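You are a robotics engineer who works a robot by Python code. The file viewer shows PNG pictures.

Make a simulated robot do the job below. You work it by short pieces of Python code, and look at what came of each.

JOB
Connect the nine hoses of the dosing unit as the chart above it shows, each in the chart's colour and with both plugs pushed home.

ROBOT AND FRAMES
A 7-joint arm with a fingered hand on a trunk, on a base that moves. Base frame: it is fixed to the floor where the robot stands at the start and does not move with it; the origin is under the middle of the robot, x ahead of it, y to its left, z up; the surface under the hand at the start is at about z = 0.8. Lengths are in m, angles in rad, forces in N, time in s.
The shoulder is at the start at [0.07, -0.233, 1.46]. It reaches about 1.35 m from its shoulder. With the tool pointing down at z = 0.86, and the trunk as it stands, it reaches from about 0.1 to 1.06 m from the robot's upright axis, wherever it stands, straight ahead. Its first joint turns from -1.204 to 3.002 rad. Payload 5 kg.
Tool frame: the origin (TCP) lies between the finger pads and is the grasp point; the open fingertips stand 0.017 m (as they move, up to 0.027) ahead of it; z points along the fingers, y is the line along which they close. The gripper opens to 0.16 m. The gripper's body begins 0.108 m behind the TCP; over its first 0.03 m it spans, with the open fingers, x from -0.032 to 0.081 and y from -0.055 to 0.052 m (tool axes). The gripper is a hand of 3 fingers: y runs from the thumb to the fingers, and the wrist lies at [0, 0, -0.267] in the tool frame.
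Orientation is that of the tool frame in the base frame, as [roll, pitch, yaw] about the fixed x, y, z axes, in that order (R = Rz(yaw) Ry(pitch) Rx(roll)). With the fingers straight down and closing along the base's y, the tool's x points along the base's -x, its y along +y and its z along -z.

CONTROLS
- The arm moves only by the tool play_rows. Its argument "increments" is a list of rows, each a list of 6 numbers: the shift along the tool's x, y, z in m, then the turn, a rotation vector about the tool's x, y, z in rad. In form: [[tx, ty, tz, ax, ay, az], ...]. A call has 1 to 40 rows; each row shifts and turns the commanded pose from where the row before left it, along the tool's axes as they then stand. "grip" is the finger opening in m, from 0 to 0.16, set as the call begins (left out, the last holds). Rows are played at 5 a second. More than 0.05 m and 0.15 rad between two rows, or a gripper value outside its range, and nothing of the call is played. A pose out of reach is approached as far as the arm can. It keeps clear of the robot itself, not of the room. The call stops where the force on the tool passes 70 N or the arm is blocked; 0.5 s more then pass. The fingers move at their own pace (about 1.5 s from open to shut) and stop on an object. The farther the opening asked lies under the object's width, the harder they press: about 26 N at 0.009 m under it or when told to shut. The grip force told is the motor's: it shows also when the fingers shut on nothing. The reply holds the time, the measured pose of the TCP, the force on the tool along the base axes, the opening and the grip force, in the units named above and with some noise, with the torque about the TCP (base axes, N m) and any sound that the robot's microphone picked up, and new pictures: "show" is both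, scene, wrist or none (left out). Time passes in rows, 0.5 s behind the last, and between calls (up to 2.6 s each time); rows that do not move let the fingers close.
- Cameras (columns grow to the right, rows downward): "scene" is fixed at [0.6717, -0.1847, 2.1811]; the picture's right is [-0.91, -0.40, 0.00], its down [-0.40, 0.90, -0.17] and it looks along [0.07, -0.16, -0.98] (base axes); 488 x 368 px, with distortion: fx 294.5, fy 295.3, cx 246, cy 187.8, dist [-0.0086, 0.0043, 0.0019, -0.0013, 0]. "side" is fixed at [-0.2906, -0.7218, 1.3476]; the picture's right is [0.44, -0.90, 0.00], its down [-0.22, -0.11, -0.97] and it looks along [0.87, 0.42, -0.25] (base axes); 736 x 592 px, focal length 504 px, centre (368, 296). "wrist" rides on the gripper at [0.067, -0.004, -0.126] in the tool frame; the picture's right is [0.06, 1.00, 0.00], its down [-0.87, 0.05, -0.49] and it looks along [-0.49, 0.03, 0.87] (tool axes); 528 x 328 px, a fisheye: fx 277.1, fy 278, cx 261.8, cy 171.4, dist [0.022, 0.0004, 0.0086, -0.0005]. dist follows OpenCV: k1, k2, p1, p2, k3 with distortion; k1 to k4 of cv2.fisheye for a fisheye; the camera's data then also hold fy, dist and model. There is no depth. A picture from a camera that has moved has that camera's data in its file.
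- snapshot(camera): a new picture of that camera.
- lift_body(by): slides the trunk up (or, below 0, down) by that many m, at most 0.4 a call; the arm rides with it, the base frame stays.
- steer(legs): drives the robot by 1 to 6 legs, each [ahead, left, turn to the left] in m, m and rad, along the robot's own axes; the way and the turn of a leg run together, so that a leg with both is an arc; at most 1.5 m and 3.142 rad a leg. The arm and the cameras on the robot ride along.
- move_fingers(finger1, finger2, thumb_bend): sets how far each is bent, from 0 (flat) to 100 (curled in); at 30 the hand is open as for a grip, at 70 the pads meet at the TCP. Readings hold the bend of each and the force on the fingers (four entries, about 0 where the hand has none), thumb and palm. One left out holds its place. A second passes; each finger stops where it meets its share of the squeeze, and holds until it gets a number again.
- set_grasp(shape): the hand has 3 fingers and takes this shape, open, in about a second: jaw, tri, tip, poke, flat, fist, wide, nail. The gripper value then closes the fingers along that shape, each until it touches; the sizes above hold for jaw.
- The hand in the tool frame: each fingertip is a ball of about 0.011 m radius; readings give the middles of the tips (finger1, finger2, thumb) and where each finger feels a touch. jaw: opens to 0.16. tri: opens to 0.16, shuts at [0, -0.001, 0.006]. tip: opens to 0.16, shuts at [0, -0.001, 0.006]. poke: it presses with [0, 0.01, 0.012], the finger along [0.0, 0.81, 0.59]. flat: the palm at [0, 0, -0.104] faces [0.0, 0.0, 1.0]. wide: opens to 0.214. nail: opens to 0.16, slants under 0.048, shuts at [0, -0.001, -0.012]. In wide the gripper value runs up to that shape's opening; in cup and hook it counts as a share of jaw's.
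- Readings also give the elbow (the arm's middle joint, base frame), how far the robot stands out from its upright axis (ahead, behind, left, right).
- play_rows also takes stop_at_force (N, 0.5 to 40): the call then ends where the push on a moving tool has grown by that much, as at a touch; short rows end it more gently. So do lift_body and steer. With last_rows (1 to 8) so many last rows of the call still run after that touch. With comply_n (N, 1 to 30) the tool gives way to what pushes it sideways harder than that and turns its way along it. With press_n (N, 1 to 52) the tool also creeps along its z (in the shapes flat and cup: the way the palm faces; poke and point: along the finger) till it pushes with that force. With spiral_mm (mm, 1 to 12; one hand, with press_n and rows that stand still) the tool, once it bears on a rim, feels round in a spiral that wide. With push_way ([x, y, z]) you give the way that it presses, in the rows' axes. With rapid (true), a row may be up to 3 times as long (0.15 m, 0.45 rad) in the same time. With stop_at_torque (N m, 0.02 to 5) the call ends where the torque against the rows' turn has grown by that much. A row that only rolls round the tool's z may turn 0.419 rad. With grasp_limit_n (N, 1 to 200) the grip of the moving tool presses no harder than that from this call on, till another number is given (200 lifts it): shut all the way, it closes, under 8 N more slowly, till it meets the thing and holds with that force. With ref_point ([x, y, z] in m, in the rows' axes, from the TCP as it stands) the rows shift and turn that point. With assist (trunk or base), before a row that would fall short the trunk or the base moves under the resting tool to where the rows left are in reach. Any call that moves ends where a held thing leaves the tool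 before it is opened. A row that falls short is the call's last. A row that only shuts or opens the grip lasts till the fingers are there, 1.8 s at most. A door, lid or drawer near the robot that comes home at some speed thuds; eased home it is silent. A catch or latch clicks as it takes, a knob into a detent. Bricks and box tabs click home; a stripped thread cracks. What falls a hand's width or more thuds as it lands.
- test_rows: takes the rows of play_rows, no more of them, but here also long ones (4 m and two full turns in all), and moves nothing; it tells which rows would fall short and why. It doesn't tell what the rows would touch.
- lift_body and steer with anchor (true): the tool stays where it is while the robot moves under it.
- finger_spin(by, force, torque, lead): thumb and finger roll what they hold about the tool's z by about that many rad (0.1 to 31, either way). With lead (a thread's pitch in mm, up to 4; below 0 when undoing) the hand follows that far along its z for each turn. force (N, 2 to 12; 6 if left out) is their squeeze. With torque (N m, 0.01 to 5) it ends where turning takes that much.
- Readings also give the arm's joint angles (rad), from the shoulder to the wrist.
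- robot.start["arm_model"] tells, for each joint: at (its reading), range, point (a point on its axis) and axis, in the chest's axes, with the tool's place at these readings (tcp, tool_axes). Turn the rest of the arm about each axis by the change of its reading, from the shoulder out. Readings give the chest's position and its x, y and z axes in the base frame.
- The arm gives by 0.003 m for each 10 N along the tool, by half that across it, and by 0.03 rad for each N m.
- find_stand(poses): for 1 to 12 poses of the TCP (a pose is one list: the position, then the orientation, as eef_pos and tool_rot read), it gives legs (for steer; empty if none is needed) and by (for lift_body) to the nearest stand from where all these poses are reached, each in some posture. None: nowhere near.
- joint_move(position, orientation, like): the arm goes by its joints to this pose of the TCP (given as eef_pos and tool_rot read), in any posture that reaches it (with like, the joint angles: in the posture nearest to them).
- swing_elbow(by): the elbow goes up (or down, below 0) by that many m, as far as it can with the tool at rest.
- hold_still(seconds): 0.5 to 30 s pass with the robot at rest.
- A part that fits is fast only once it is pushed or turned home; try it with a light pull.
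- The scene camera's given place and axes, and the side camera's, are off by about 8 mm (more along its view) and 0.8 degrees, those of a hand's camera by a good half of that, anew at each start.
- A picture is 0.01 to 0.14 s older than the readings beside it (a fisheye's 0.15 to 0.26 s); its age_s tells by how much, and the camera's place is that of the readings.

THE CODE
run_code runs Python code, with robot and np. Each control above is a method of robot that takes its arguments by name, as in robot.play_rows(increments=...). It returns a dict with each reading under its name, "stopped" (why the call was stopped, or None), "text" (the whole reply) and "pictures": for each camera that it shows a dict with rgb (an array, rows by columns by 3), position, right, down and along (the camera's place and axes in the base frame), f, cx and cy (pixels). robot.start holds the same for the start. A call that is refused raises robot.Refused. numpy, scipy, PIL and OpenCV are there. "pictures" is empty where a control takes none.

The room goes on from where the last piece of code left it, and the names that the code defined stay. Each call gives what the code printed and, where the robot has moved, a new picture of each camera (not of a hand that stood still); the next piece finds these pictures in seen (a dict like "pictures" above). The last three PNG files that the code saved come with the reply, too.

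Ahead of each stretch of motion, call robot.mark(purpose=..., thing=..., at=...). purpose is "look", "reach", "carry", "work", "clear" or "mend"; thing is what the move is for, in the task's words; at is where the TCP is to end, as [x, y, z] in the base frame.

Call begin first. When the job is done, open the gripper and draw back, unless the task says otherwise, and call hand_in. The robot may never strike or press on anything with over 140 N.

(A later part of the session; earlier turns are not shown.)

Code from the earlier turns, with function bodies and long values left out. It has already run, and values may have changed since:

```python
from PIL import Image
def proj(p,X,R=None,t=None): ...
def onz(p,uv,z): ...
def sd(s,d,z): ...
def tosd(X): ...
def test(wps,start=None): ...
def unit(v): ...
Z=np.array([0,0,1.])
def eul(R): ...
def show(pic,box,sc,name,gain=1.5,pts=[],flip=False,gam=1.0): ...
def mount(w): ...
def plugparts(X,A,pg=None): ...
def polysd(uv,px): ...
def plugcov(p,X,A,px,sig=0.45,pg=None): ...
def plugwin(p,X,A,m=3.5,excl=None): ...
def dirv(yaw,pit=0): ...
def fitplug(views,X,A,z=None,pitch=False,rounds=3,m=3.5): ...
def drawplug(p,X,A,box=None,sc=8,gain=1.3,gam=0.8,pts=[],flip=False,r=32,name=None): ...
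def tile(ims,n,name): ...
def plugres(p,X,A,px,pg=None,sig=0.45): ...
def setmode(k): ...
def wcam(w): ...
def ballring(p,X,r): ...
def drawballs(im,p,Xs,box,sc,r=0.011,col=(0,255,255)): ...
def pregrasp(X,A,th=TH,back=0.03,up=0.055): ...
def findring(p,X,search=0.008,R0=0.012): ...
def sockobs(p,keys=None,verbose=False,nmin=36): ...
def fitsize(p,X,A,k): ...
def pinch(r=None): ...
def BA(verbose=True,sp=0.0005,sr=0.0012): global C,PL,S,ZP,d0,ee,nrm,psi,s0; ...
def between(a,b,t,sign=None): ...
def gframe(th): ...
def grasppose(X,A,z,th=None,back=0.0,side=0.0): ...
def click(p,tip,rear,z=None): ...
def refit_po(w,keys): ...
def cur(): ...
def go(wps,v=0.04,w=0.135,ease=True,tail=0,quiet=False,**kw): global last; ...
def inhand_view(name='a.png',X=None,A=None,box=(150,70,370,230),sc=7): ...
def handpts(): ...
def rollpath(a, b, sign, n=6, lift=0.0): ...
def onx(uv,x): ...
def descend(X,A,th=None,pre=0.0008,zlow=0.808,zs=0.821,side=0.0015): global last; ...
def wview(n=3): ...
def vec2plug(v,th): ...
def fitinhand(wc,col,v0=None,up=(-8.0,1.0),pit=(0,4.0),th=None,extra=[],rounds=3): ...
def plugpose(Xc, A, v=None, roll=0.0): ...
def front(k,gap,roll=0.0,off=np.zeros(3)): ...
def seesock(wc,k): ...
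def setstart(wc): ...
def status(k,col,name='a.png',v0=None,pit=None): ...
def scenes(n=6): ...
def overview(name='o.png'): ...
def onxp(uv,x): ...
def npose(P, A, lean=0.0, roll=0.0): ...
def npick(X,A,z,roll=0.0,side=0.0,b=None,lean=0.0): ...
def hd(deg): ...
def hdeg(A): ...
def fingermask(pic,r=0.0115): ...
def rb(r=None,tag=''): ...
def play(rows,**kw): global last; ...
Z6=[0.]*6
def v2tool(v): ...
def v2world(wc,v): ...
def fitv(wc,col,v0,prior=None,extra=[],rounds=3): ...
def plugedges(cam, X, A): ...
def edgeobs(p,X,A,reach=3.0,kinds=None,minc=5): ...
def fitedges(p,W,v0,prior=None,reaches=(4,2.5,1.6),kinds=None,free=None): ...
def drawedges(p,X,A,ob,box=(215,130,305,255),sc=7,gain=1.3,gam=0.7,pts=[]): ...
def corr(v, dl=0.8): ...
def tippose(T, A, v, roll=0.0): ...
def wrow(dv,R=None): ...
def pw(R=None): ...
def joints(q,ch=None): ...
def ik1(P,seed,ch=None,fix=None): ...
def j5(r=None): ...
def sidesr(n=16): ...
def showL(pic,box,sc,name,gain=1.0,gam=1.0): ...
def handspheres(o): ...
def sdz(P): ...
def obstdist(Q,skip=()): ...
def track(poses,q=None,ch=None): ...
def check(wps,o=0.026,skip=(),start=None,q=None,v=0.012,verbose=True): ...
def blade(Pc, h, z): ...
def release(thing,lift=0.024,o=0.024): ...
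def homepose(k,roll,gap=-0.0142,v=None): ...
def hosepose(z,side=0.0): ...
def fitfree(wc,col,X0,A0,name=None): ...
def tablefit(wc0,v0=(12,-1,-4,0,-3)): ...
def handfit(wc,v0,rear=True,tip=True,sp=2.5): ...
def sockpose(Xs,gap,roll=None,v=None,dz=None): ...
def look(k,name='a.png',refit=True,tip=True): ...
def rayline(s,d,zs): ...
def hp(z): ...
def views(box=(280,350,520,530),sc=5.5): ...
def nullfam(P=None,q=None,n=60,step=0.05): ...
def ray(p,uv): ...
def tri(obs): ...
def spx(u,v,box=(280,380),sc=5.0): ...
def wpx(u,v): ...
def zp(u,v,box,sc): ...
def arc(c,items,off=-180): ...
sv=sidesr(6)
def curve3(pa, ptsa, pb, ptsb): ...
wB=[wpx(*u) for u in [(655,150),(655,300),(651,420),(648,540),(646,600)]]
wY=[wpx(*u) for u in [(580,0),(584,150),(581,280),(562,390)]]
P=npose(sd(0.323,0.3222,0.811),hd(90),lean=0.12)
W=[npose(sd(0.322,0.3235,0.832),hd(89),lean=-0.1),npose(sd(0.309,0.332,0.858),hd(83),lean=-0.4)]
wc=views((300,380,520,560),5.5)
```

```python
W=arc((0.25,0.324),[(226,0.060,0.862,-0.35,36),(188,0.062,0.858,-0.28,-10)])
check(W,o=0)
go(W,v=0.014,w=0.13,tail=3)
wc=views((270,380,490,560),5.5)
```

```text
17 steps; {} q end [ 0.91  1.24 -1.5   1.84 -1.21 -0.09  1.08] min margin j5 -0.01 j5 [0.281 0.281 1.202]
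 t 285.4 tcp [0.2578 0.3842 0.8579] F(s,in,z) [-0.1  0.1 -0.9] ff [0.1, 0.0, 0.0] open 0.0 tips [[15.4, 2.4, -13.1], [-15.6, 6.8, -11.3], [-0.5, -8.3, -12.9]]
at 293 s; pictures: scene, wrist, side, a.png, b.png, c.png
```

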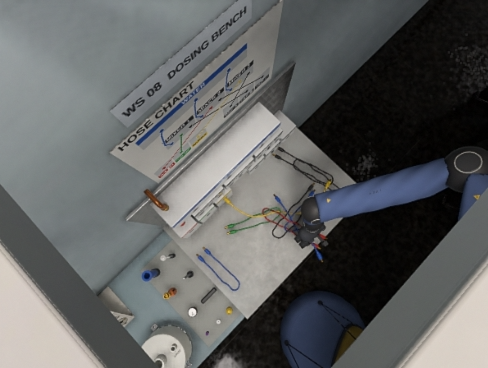

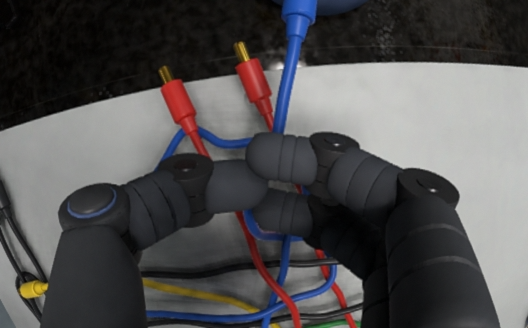

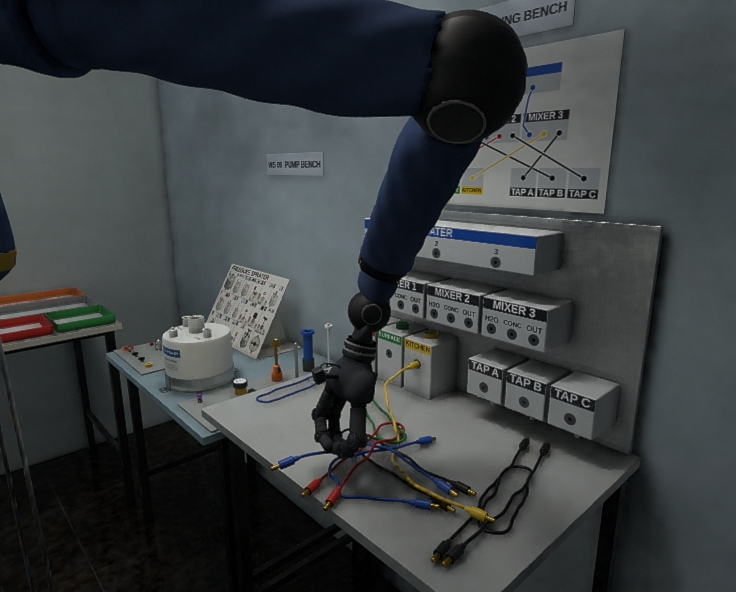

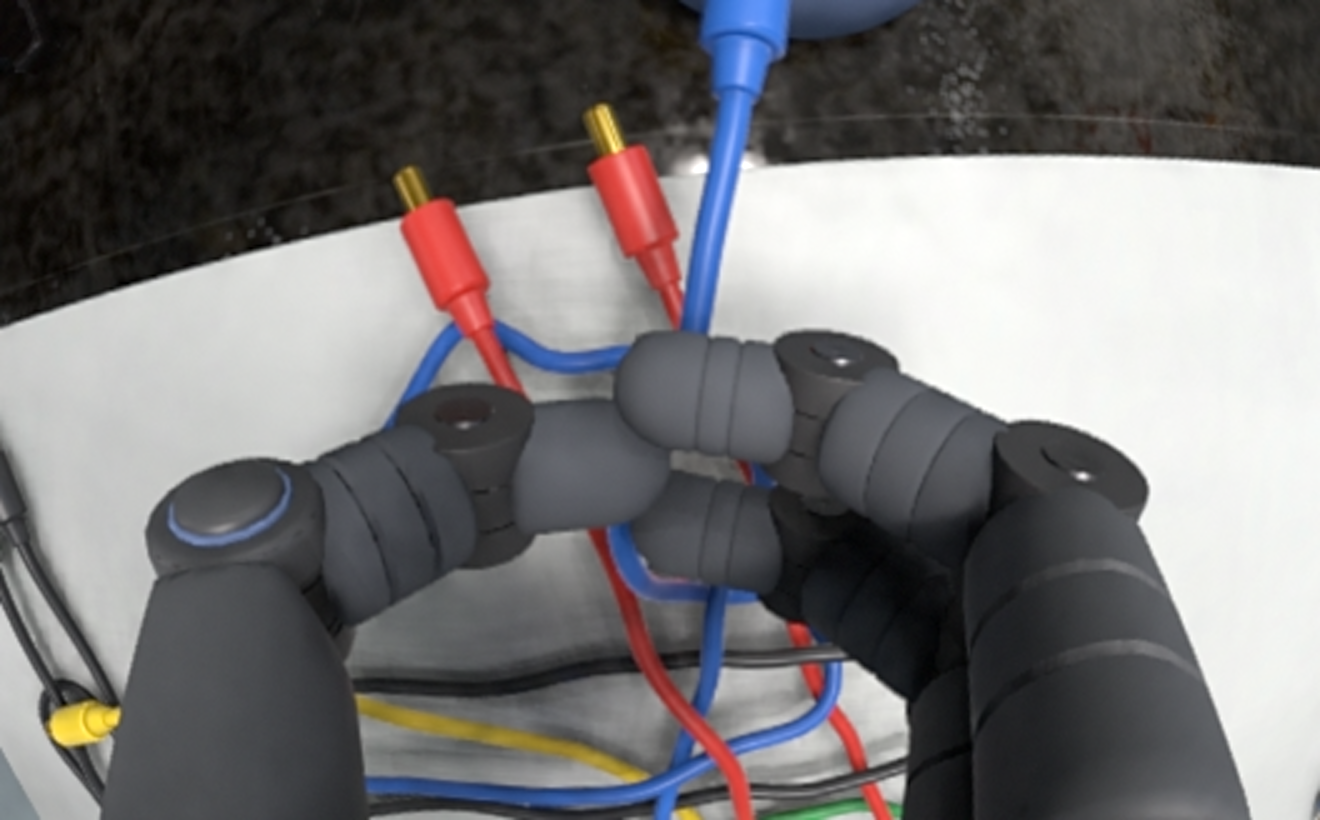

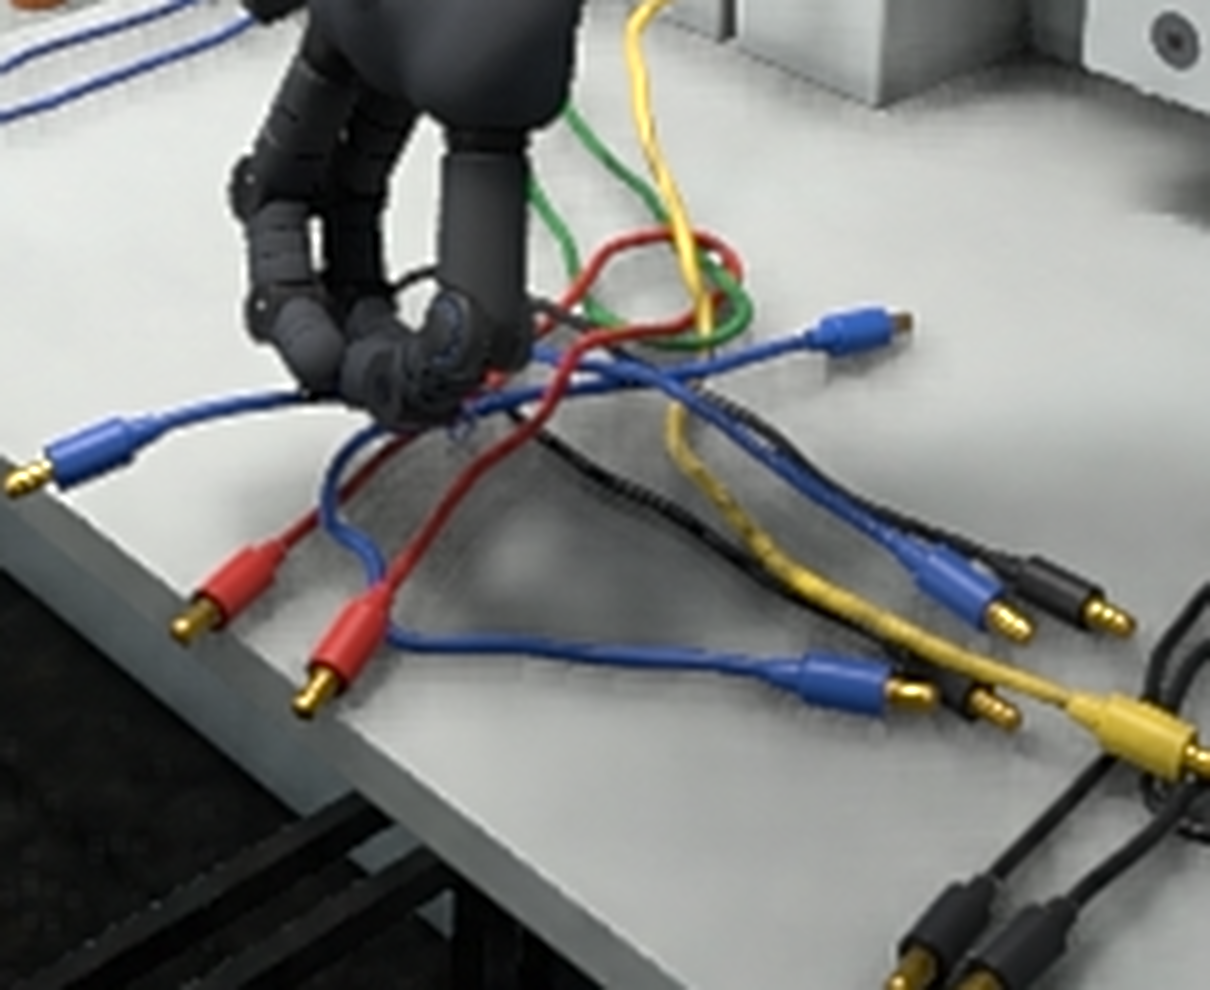

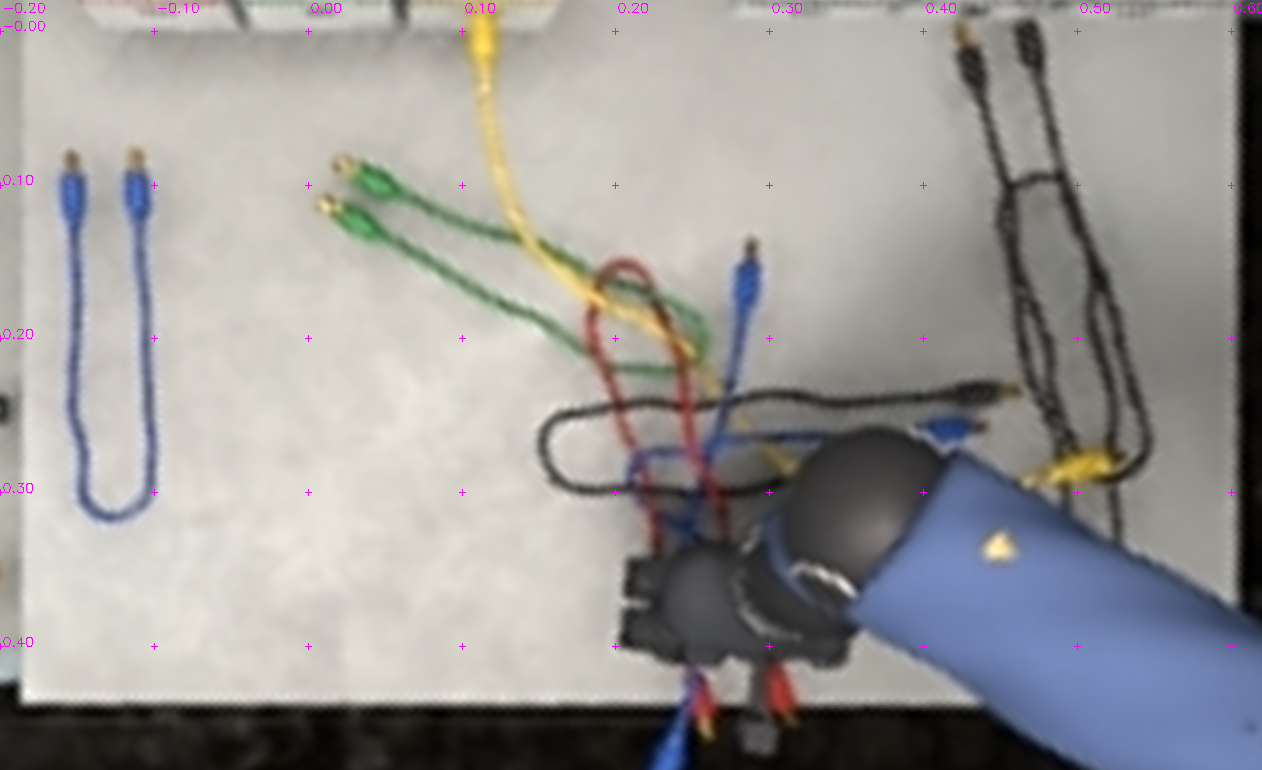

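```python
P=npose(sd(0.243,0.390,0.832),hd(-10),lean=-0.05)
go([P],v=0.012,w=0.13)
robot.mark(purpose='clear',thing='blue hose',at=[float(v) for v in sd(0.243,0.39,0.875)])
play([Z6,Z6,wrow(Z*0.012),wrow(Z*0.025),Z6,Z6],grip=0.022)
wc=views((270,380,490,560),5.5)
```

```text
t 297.7 tcp [0.2429 0.3917 0.8312] F(s,in,z) [-0.8  1.1 -0.6] ff [0.0, 0.0, 0.1] open 0.0 tips [[15.4, 2.4, -13.1], [-14.2, 2.8, -13.7], [-0.3, -7.4, -13.9]]
 t 300.2 tcp [0.2437 0.3926 0.8691] F(s,in,z) [ 0.  -0.2  0.8] ff [0.1, 0.1, 0.0] open 0.0207 tips [[15.5, 21.4, -11.3], [-14.9, 20.9, -10.8], [-0.2, -23.3, -12.7]]
at 300 s; pictures: scene, wrist, side, a.png, b.png, c.png
```

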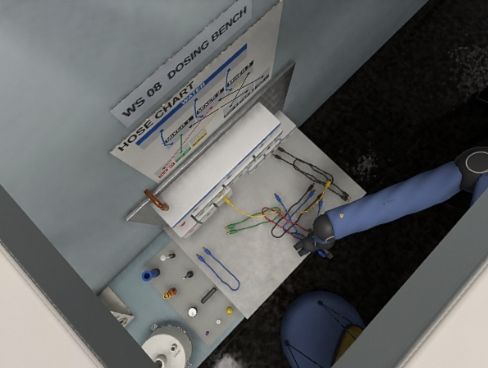

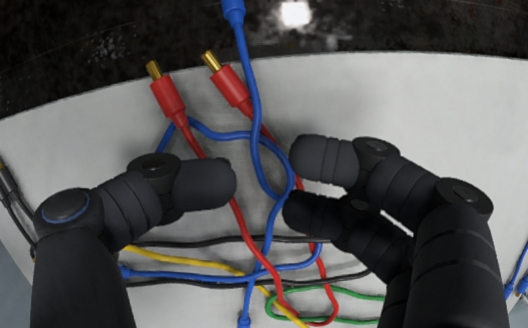

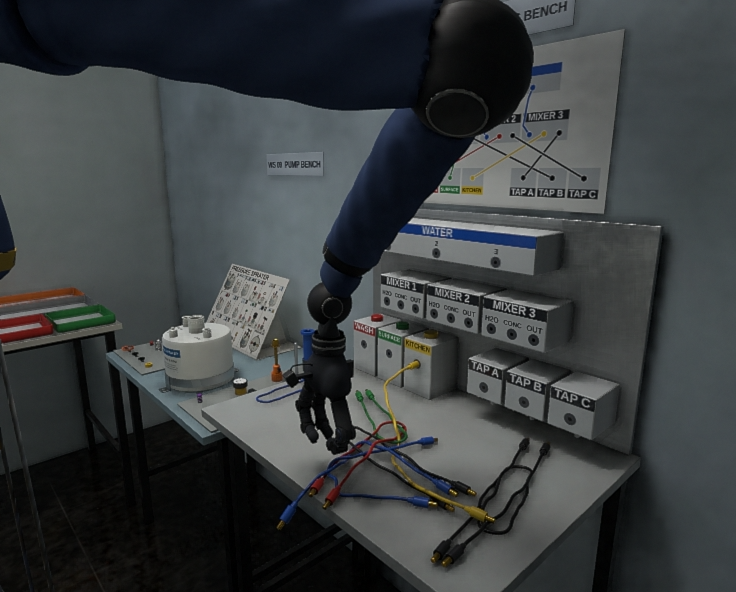

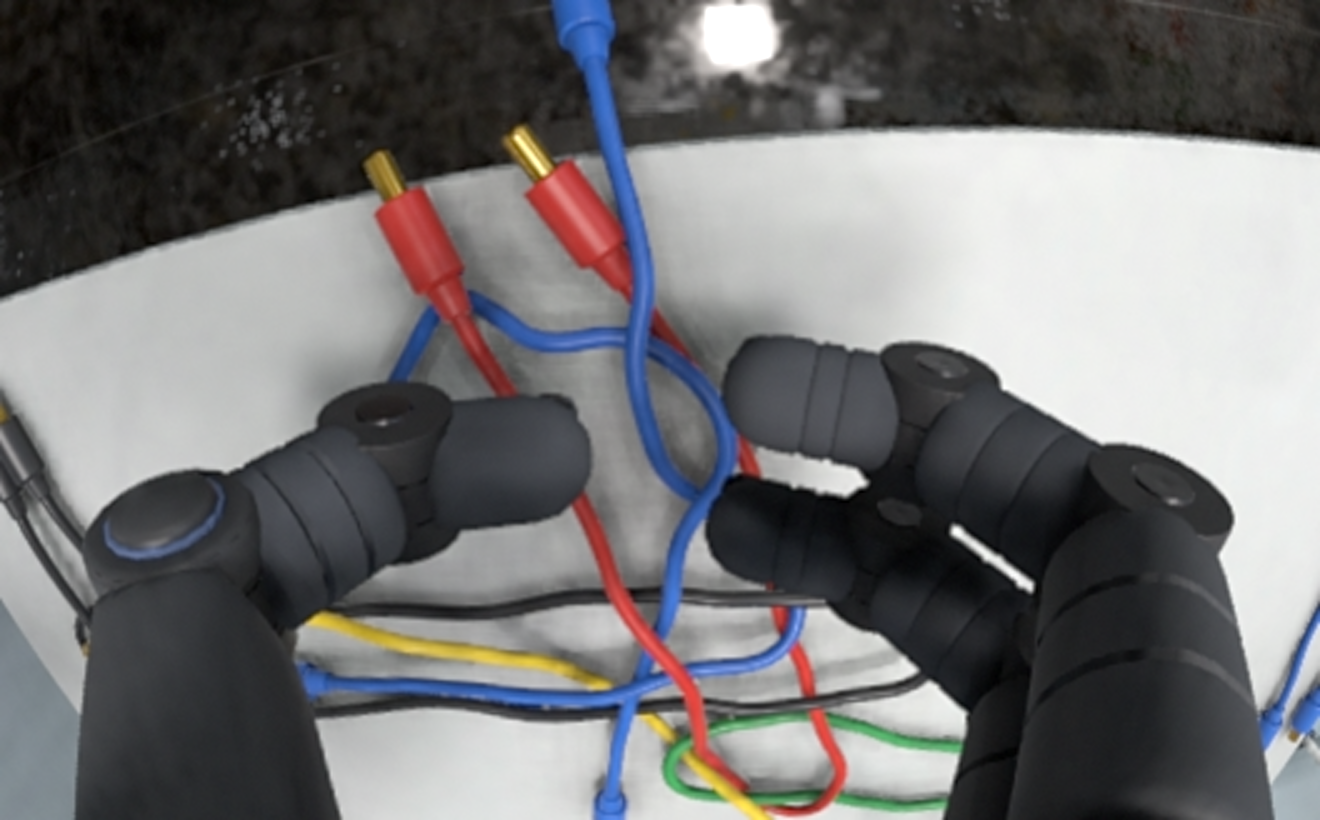

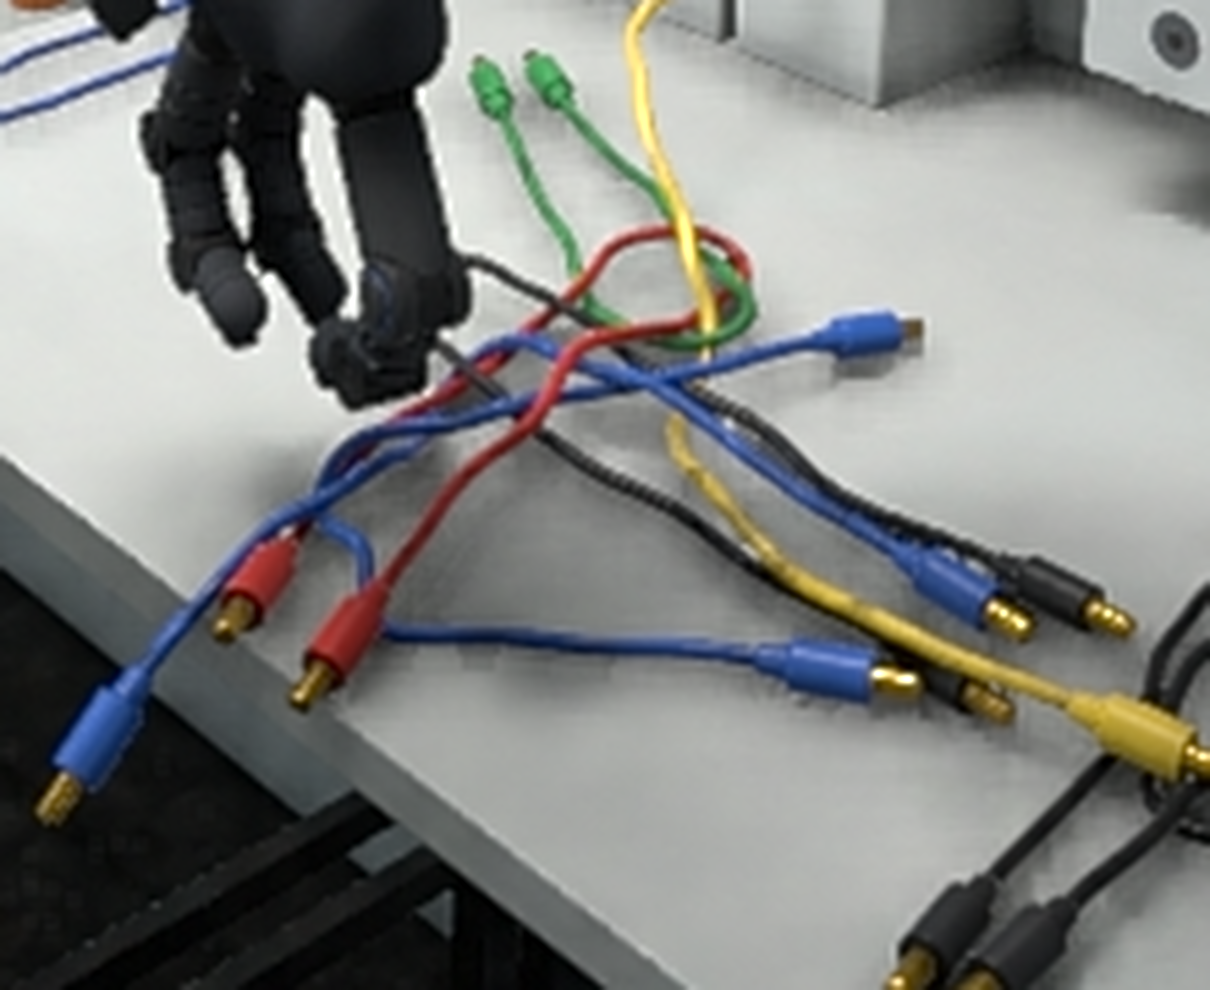

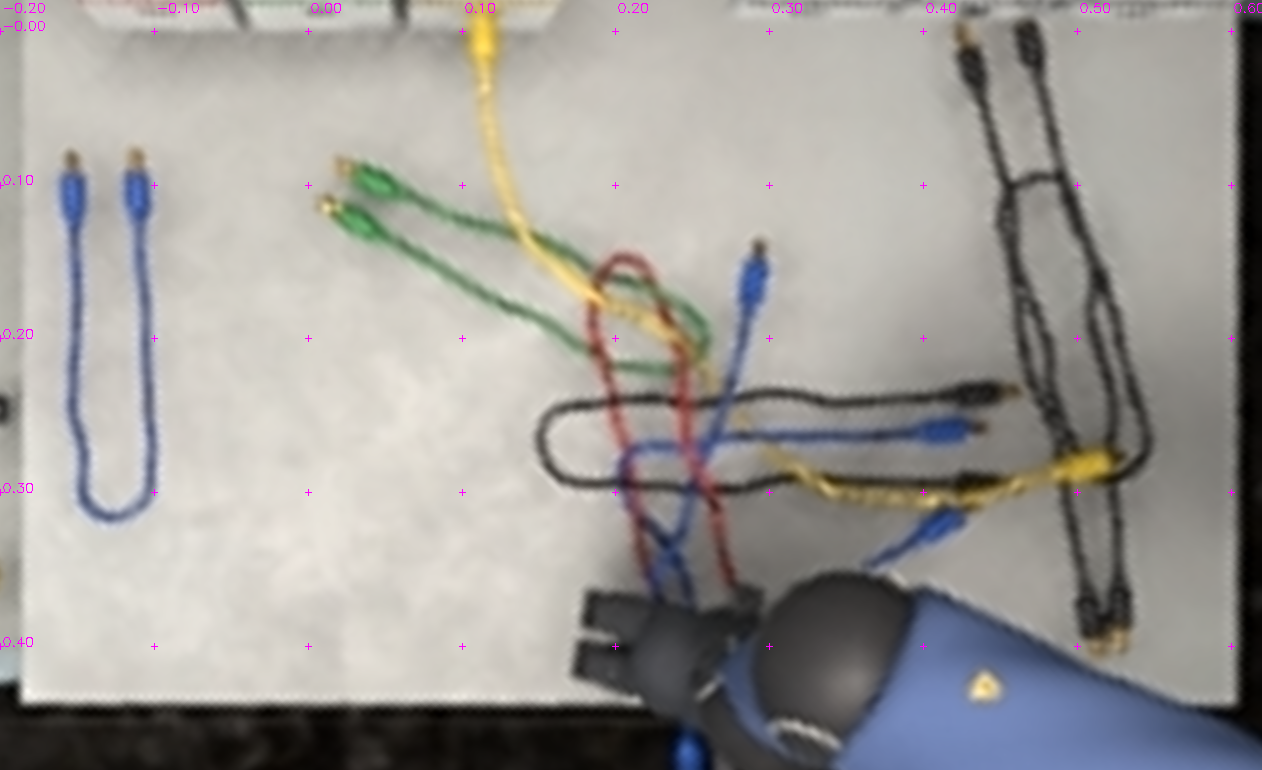

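```python
sv=sidesr(8); setmode('R')
def fit3(ps,X0,A0,name=None):
    v=np.array([*(X0*1000),np.degrees(np.arctan2(A0[1],A0[0])),np.degrees(np.arcsin(A0[2]))])
    W=lambda v:(v[:3]/1000,dirv(np.radians(v[3]),np.radians(v[4])))
    v,ob,r=fitedges(ps,W,v,prior={2:(v[2],1.5)},reaches=(3,2,1.5),kinds=(0,1,2,3,4,5,7)); X,A=W(v)
    print('fit3',tosd(X).round(4),round(hdeg(A),1),'pitch',v[4].round(1),'res',np.median(np.abs(r)).round(2),len(ob))
    if name: c=proj(ps,X)[0]; Image.fromarray(drawedges(ps,X,A,ob,box=(max(int(c[0])-70,0),max(int(c[1])-60,0),int(c[0])+70,int(c[1])+60),sc=7)).save(name)
    return X,A
T={}
for nm,w_,s_ in [('body',(420,242),(347,638)),('tip',(376,156),(305,703)),('relief',(458,315),(388,585)),('R1body',(577,215),(260,577)),('B1 L',(420,340),(410,632)),('B1 R',(500,312),(368,565))]:
    X,e=tri([(wc,wpx(*w_)),(sv,zp(*s_,(270,380),5.5))]); T[nm]=X; print(nm,tosd(X).round(4),e)
XR,AR=fit3(wc,T['body'],unit(T['tip']-T['relief']),'a.png')
```

```text
body [0.3022 0.4232 0.8091] [array([-0.4,  1.3]), array([-0.5,  0.2])]
tip [0.3123 0.4482 0.8037] [array([-0.6,  1.8]), array([-0.8,  0.3])]
relief [0.2947 0.4014 0.8135] [array([-0.7,  2.6]), array([-0.9,  0.5])]
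R1body [0.2583 0.4241 0.8091] [array([-0.4,  1. ]), array([-0.4,  0.1])]
B1 L [0.3084 0.3981 0.8049] [array([ 1. , -4.2]), array([ 1.5, -1. ])]
B1 R [0.2828 0.4005 0.8142] [array([-0.9,  3.2]), array([-1.1,  0.6])]
fit3 [0.3017 0.4248 0.8102] -160.7 pitch -4.4 res 0.39 79
at 300 s; pictures: a.png
```

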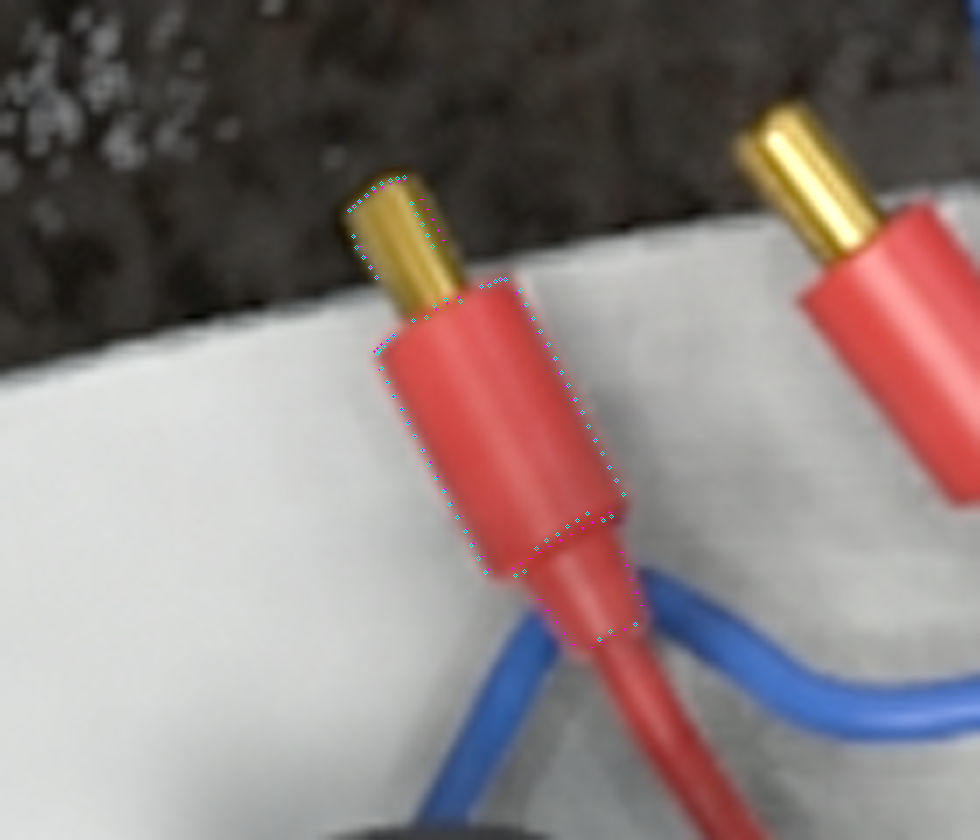

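```python
wR=[wpx(*u) for u in [(460,320),(485,360),(512,400),(580,495),(600,545),(615,595),(650,645)]]
RP=curve3(wc,wR,sv,[zp(*u,(270,380),5.5) for u in [(405,562),(430,520),(460,480),(500,447),(535,412)]])
```

```text
[0.2882 0.3868 0.813 ] 0.21
[0.2792 0.3686 0.816 ] 0.48
[0.2692 0.3468 0.8169] 0.34
[0.2654 0.3253 0.8187] 0.24
[0.2611 0.3051 0.822 ] 0.26
at 300 s; pictures: none, as the robot has not moved
```

```python
setstart(wc); Pc=sd(0.2772,0.364,0.8115); P=npose(Pc,hd(22),lean=0.05)
robot.mark(purpose='reach',thing='red hose',at=[float(v) for v in Pc])
go([npose(Pc+Z*0.03,hd(19),lean=0.04),P],v=0.018,tail=1,grip=0.016)
play([Z6]*1,grip=0.0,grasp_limit_n=10); play([Z6]*1)
robot.mark(purpose='carry',thing='red hose end (lay it aside)',at=[float(v) for v in sd(0.097,0.21,0.82)])
go([npose(Pc+Z*0.02-hd(22)*(-0.002),hd(22),lean=0.0),npose(sd(0.268,0.355,0.872),hd(17),lean=-0.15)],v=0.018,tail=3)
wc=views((270,380,490,560),5.5)
```

```text
t 302.3 tcp [0.2784 0.3629 0.8115] F(s,in,z) [-0.3 -0.2 -0.1] ff [0.1, 0.0, 0.0] open 0.0157 tips [[15.0, 18.1, -11.8], [-15.0, 19.2, -12.3], [0.2, -20.1, -14.0]]
 t 303.6 tcp [0.2781 0.3628 0.8116] F(s,in,z) [-0.4 -0.2  0.8] ff [0.0, 0.0, 0.0] open 0.0 tips [[15.4, 7.4, -10.3], [-15.1, 8.1, -9.5], [0.1, -14.0, -11.3]]
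 t 304.2 tcp [0.2783 0.3627 0.8115] F(s,in,z) [-0.1 -0.2  0.6] ff [0.0, 0.0, 0.0] open 0.0 tips [[15.0, 8.3, -11.3], [-15.1, 8.1, -9.5], [-0.2, -11.5, -12.2]]
 t 306.1 tcp [0.2681 0.3558 0.8726] F(s,in,z) [ 0.   0.  -0.4] ff [0.0, 0.1, 0.0] open 0.0 tips [[15.1, 6.9, -10.8], [-15.1, 8.1, -9.5], [-0.2, -11.5, -12.2]]
at 306 s; pictures: scene, wrist, side, a.png, b.png, c.png
```

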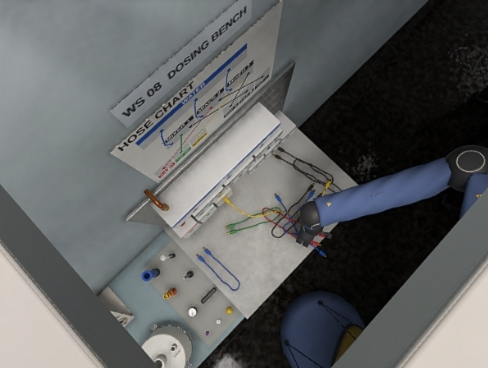

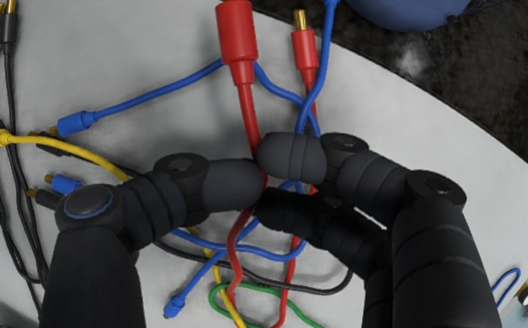

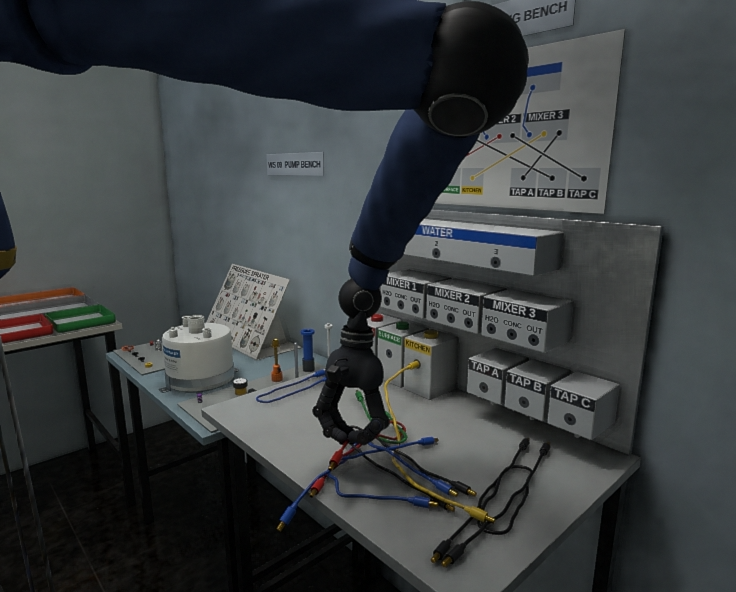

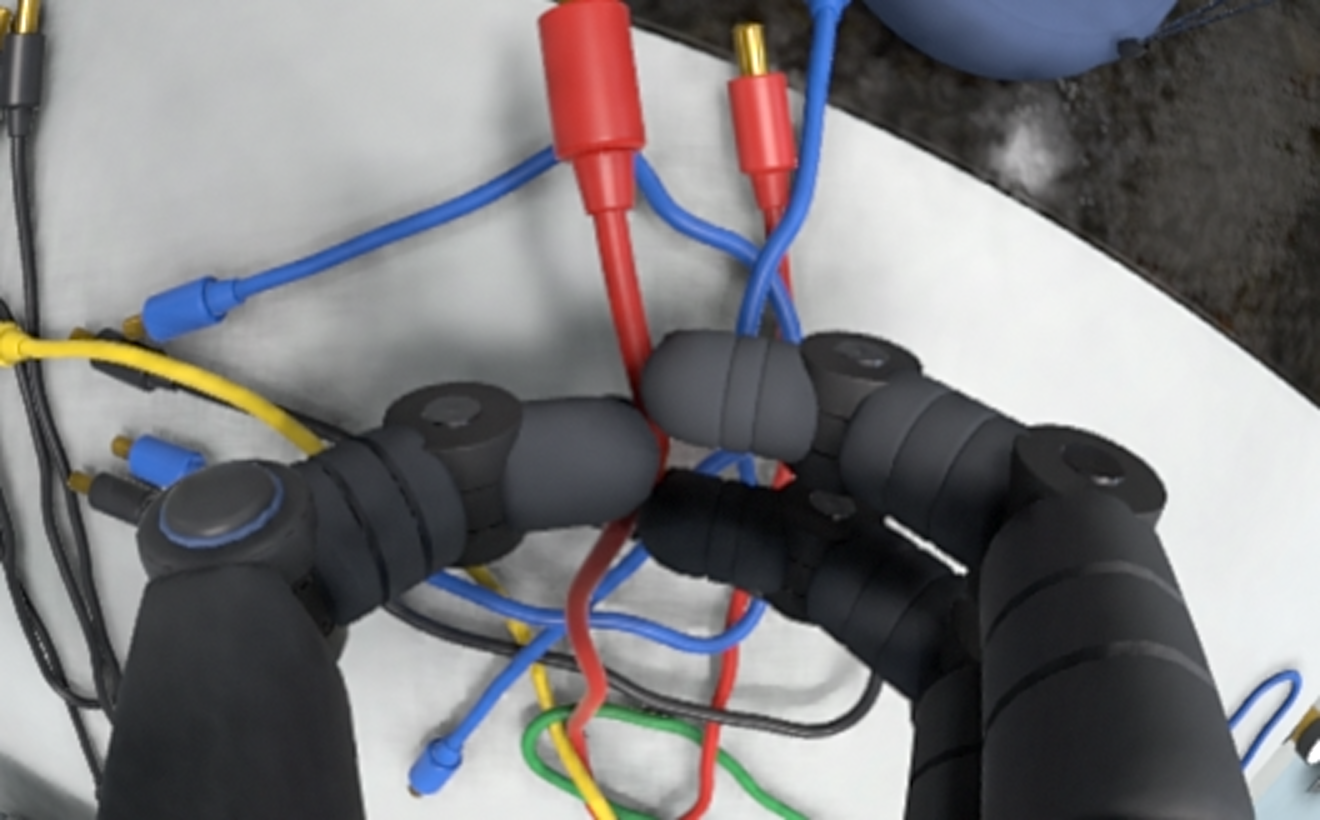

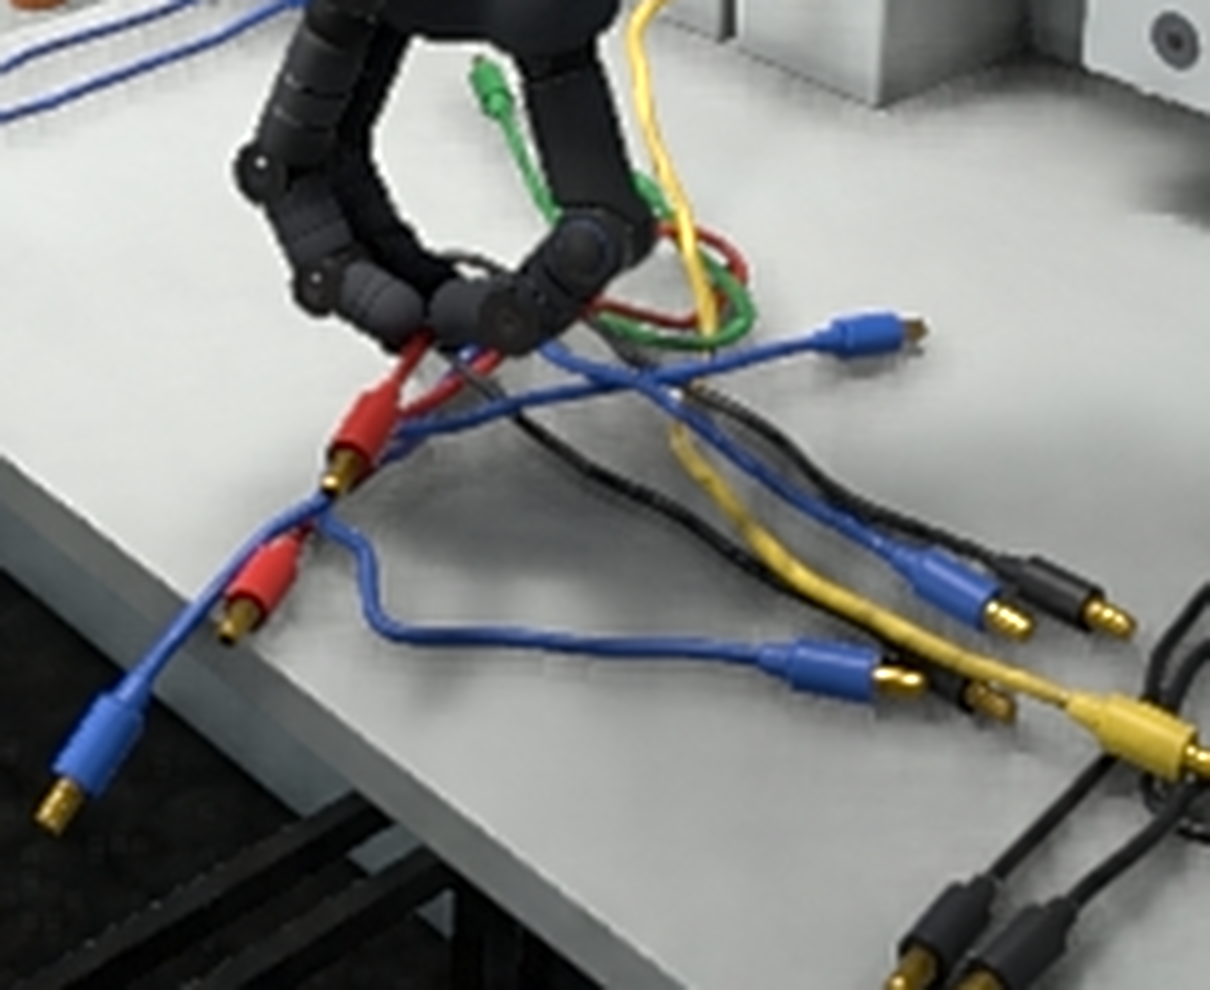

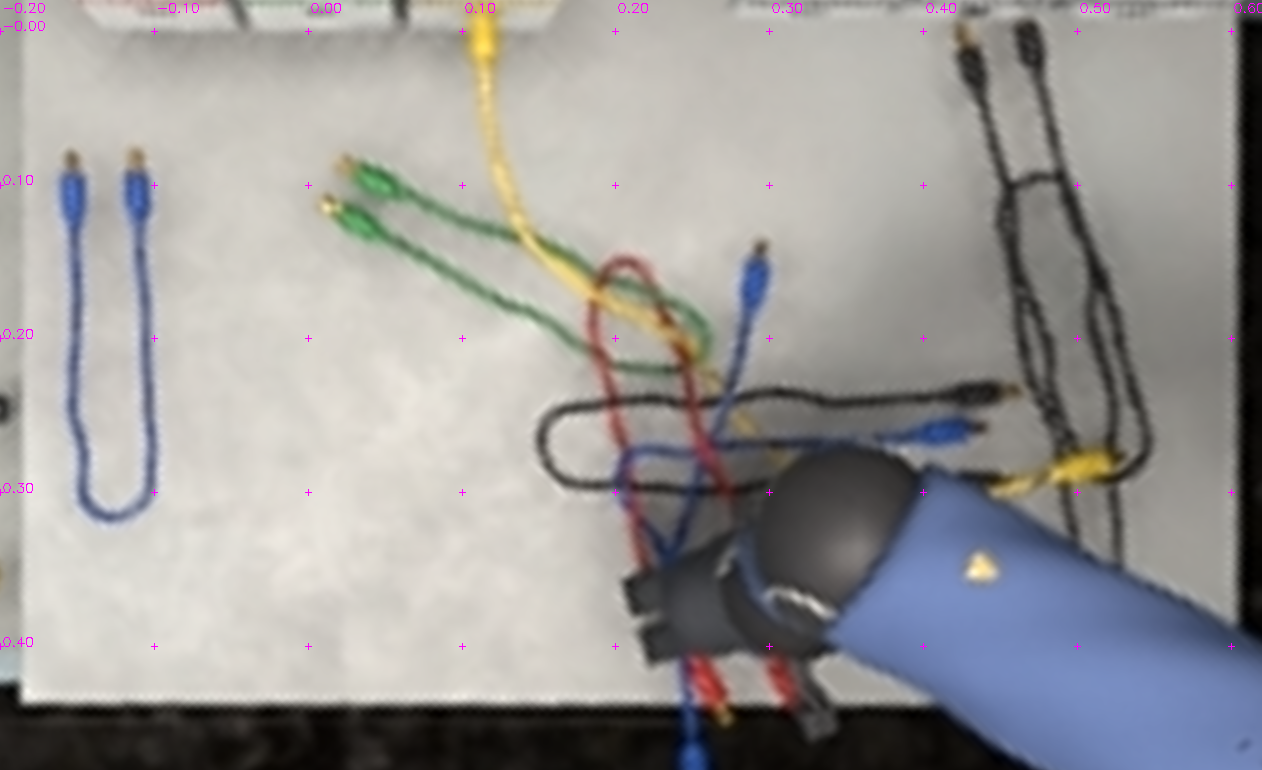

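```python
W=arc((0.242,0.215),[(155,0.137,0.878,-0.12,-22),(118,0.135,0.872,-0.08,-66),(92,0.137,0.848,0.0,-94),(88,0.140,0.820,0.0,-97)])
check(W,o=0); print(test(W)['stopped'])
go(W,v=0.022,w=0.13,tail=3)
wc=views((270,350,490,530),5.5)
```

```text
24 steps; {'table': (20, 'thumb', 23)} q end [ 1.11  0.93 -1.66  1.6  -1.11 -0.28  2.69] min margin j7 0.32 j5 [0.117 0.188 1.177]
every row is in reach
fingertips at the last pose, as now bent (base frame): [[0.647, -0.209, 0.83], [0.634, -0.236, 0.829], [0.624, -0.214, 0.831]]
None
 t 310.6 tcp [0.1013 0.2107 0.8191] F(s,in,z) [-0.3 -0.1 -0.6] ff [0.0, 0.0, 0.0] open 0.0 tips [[15.1, 6.9, -10.8], [-15.1, 8.1, -9.5], [0.0, -9.6, -11.1]]
at 311 s; pictures: scene, wrist, side, a.png, b.png, c.png
```

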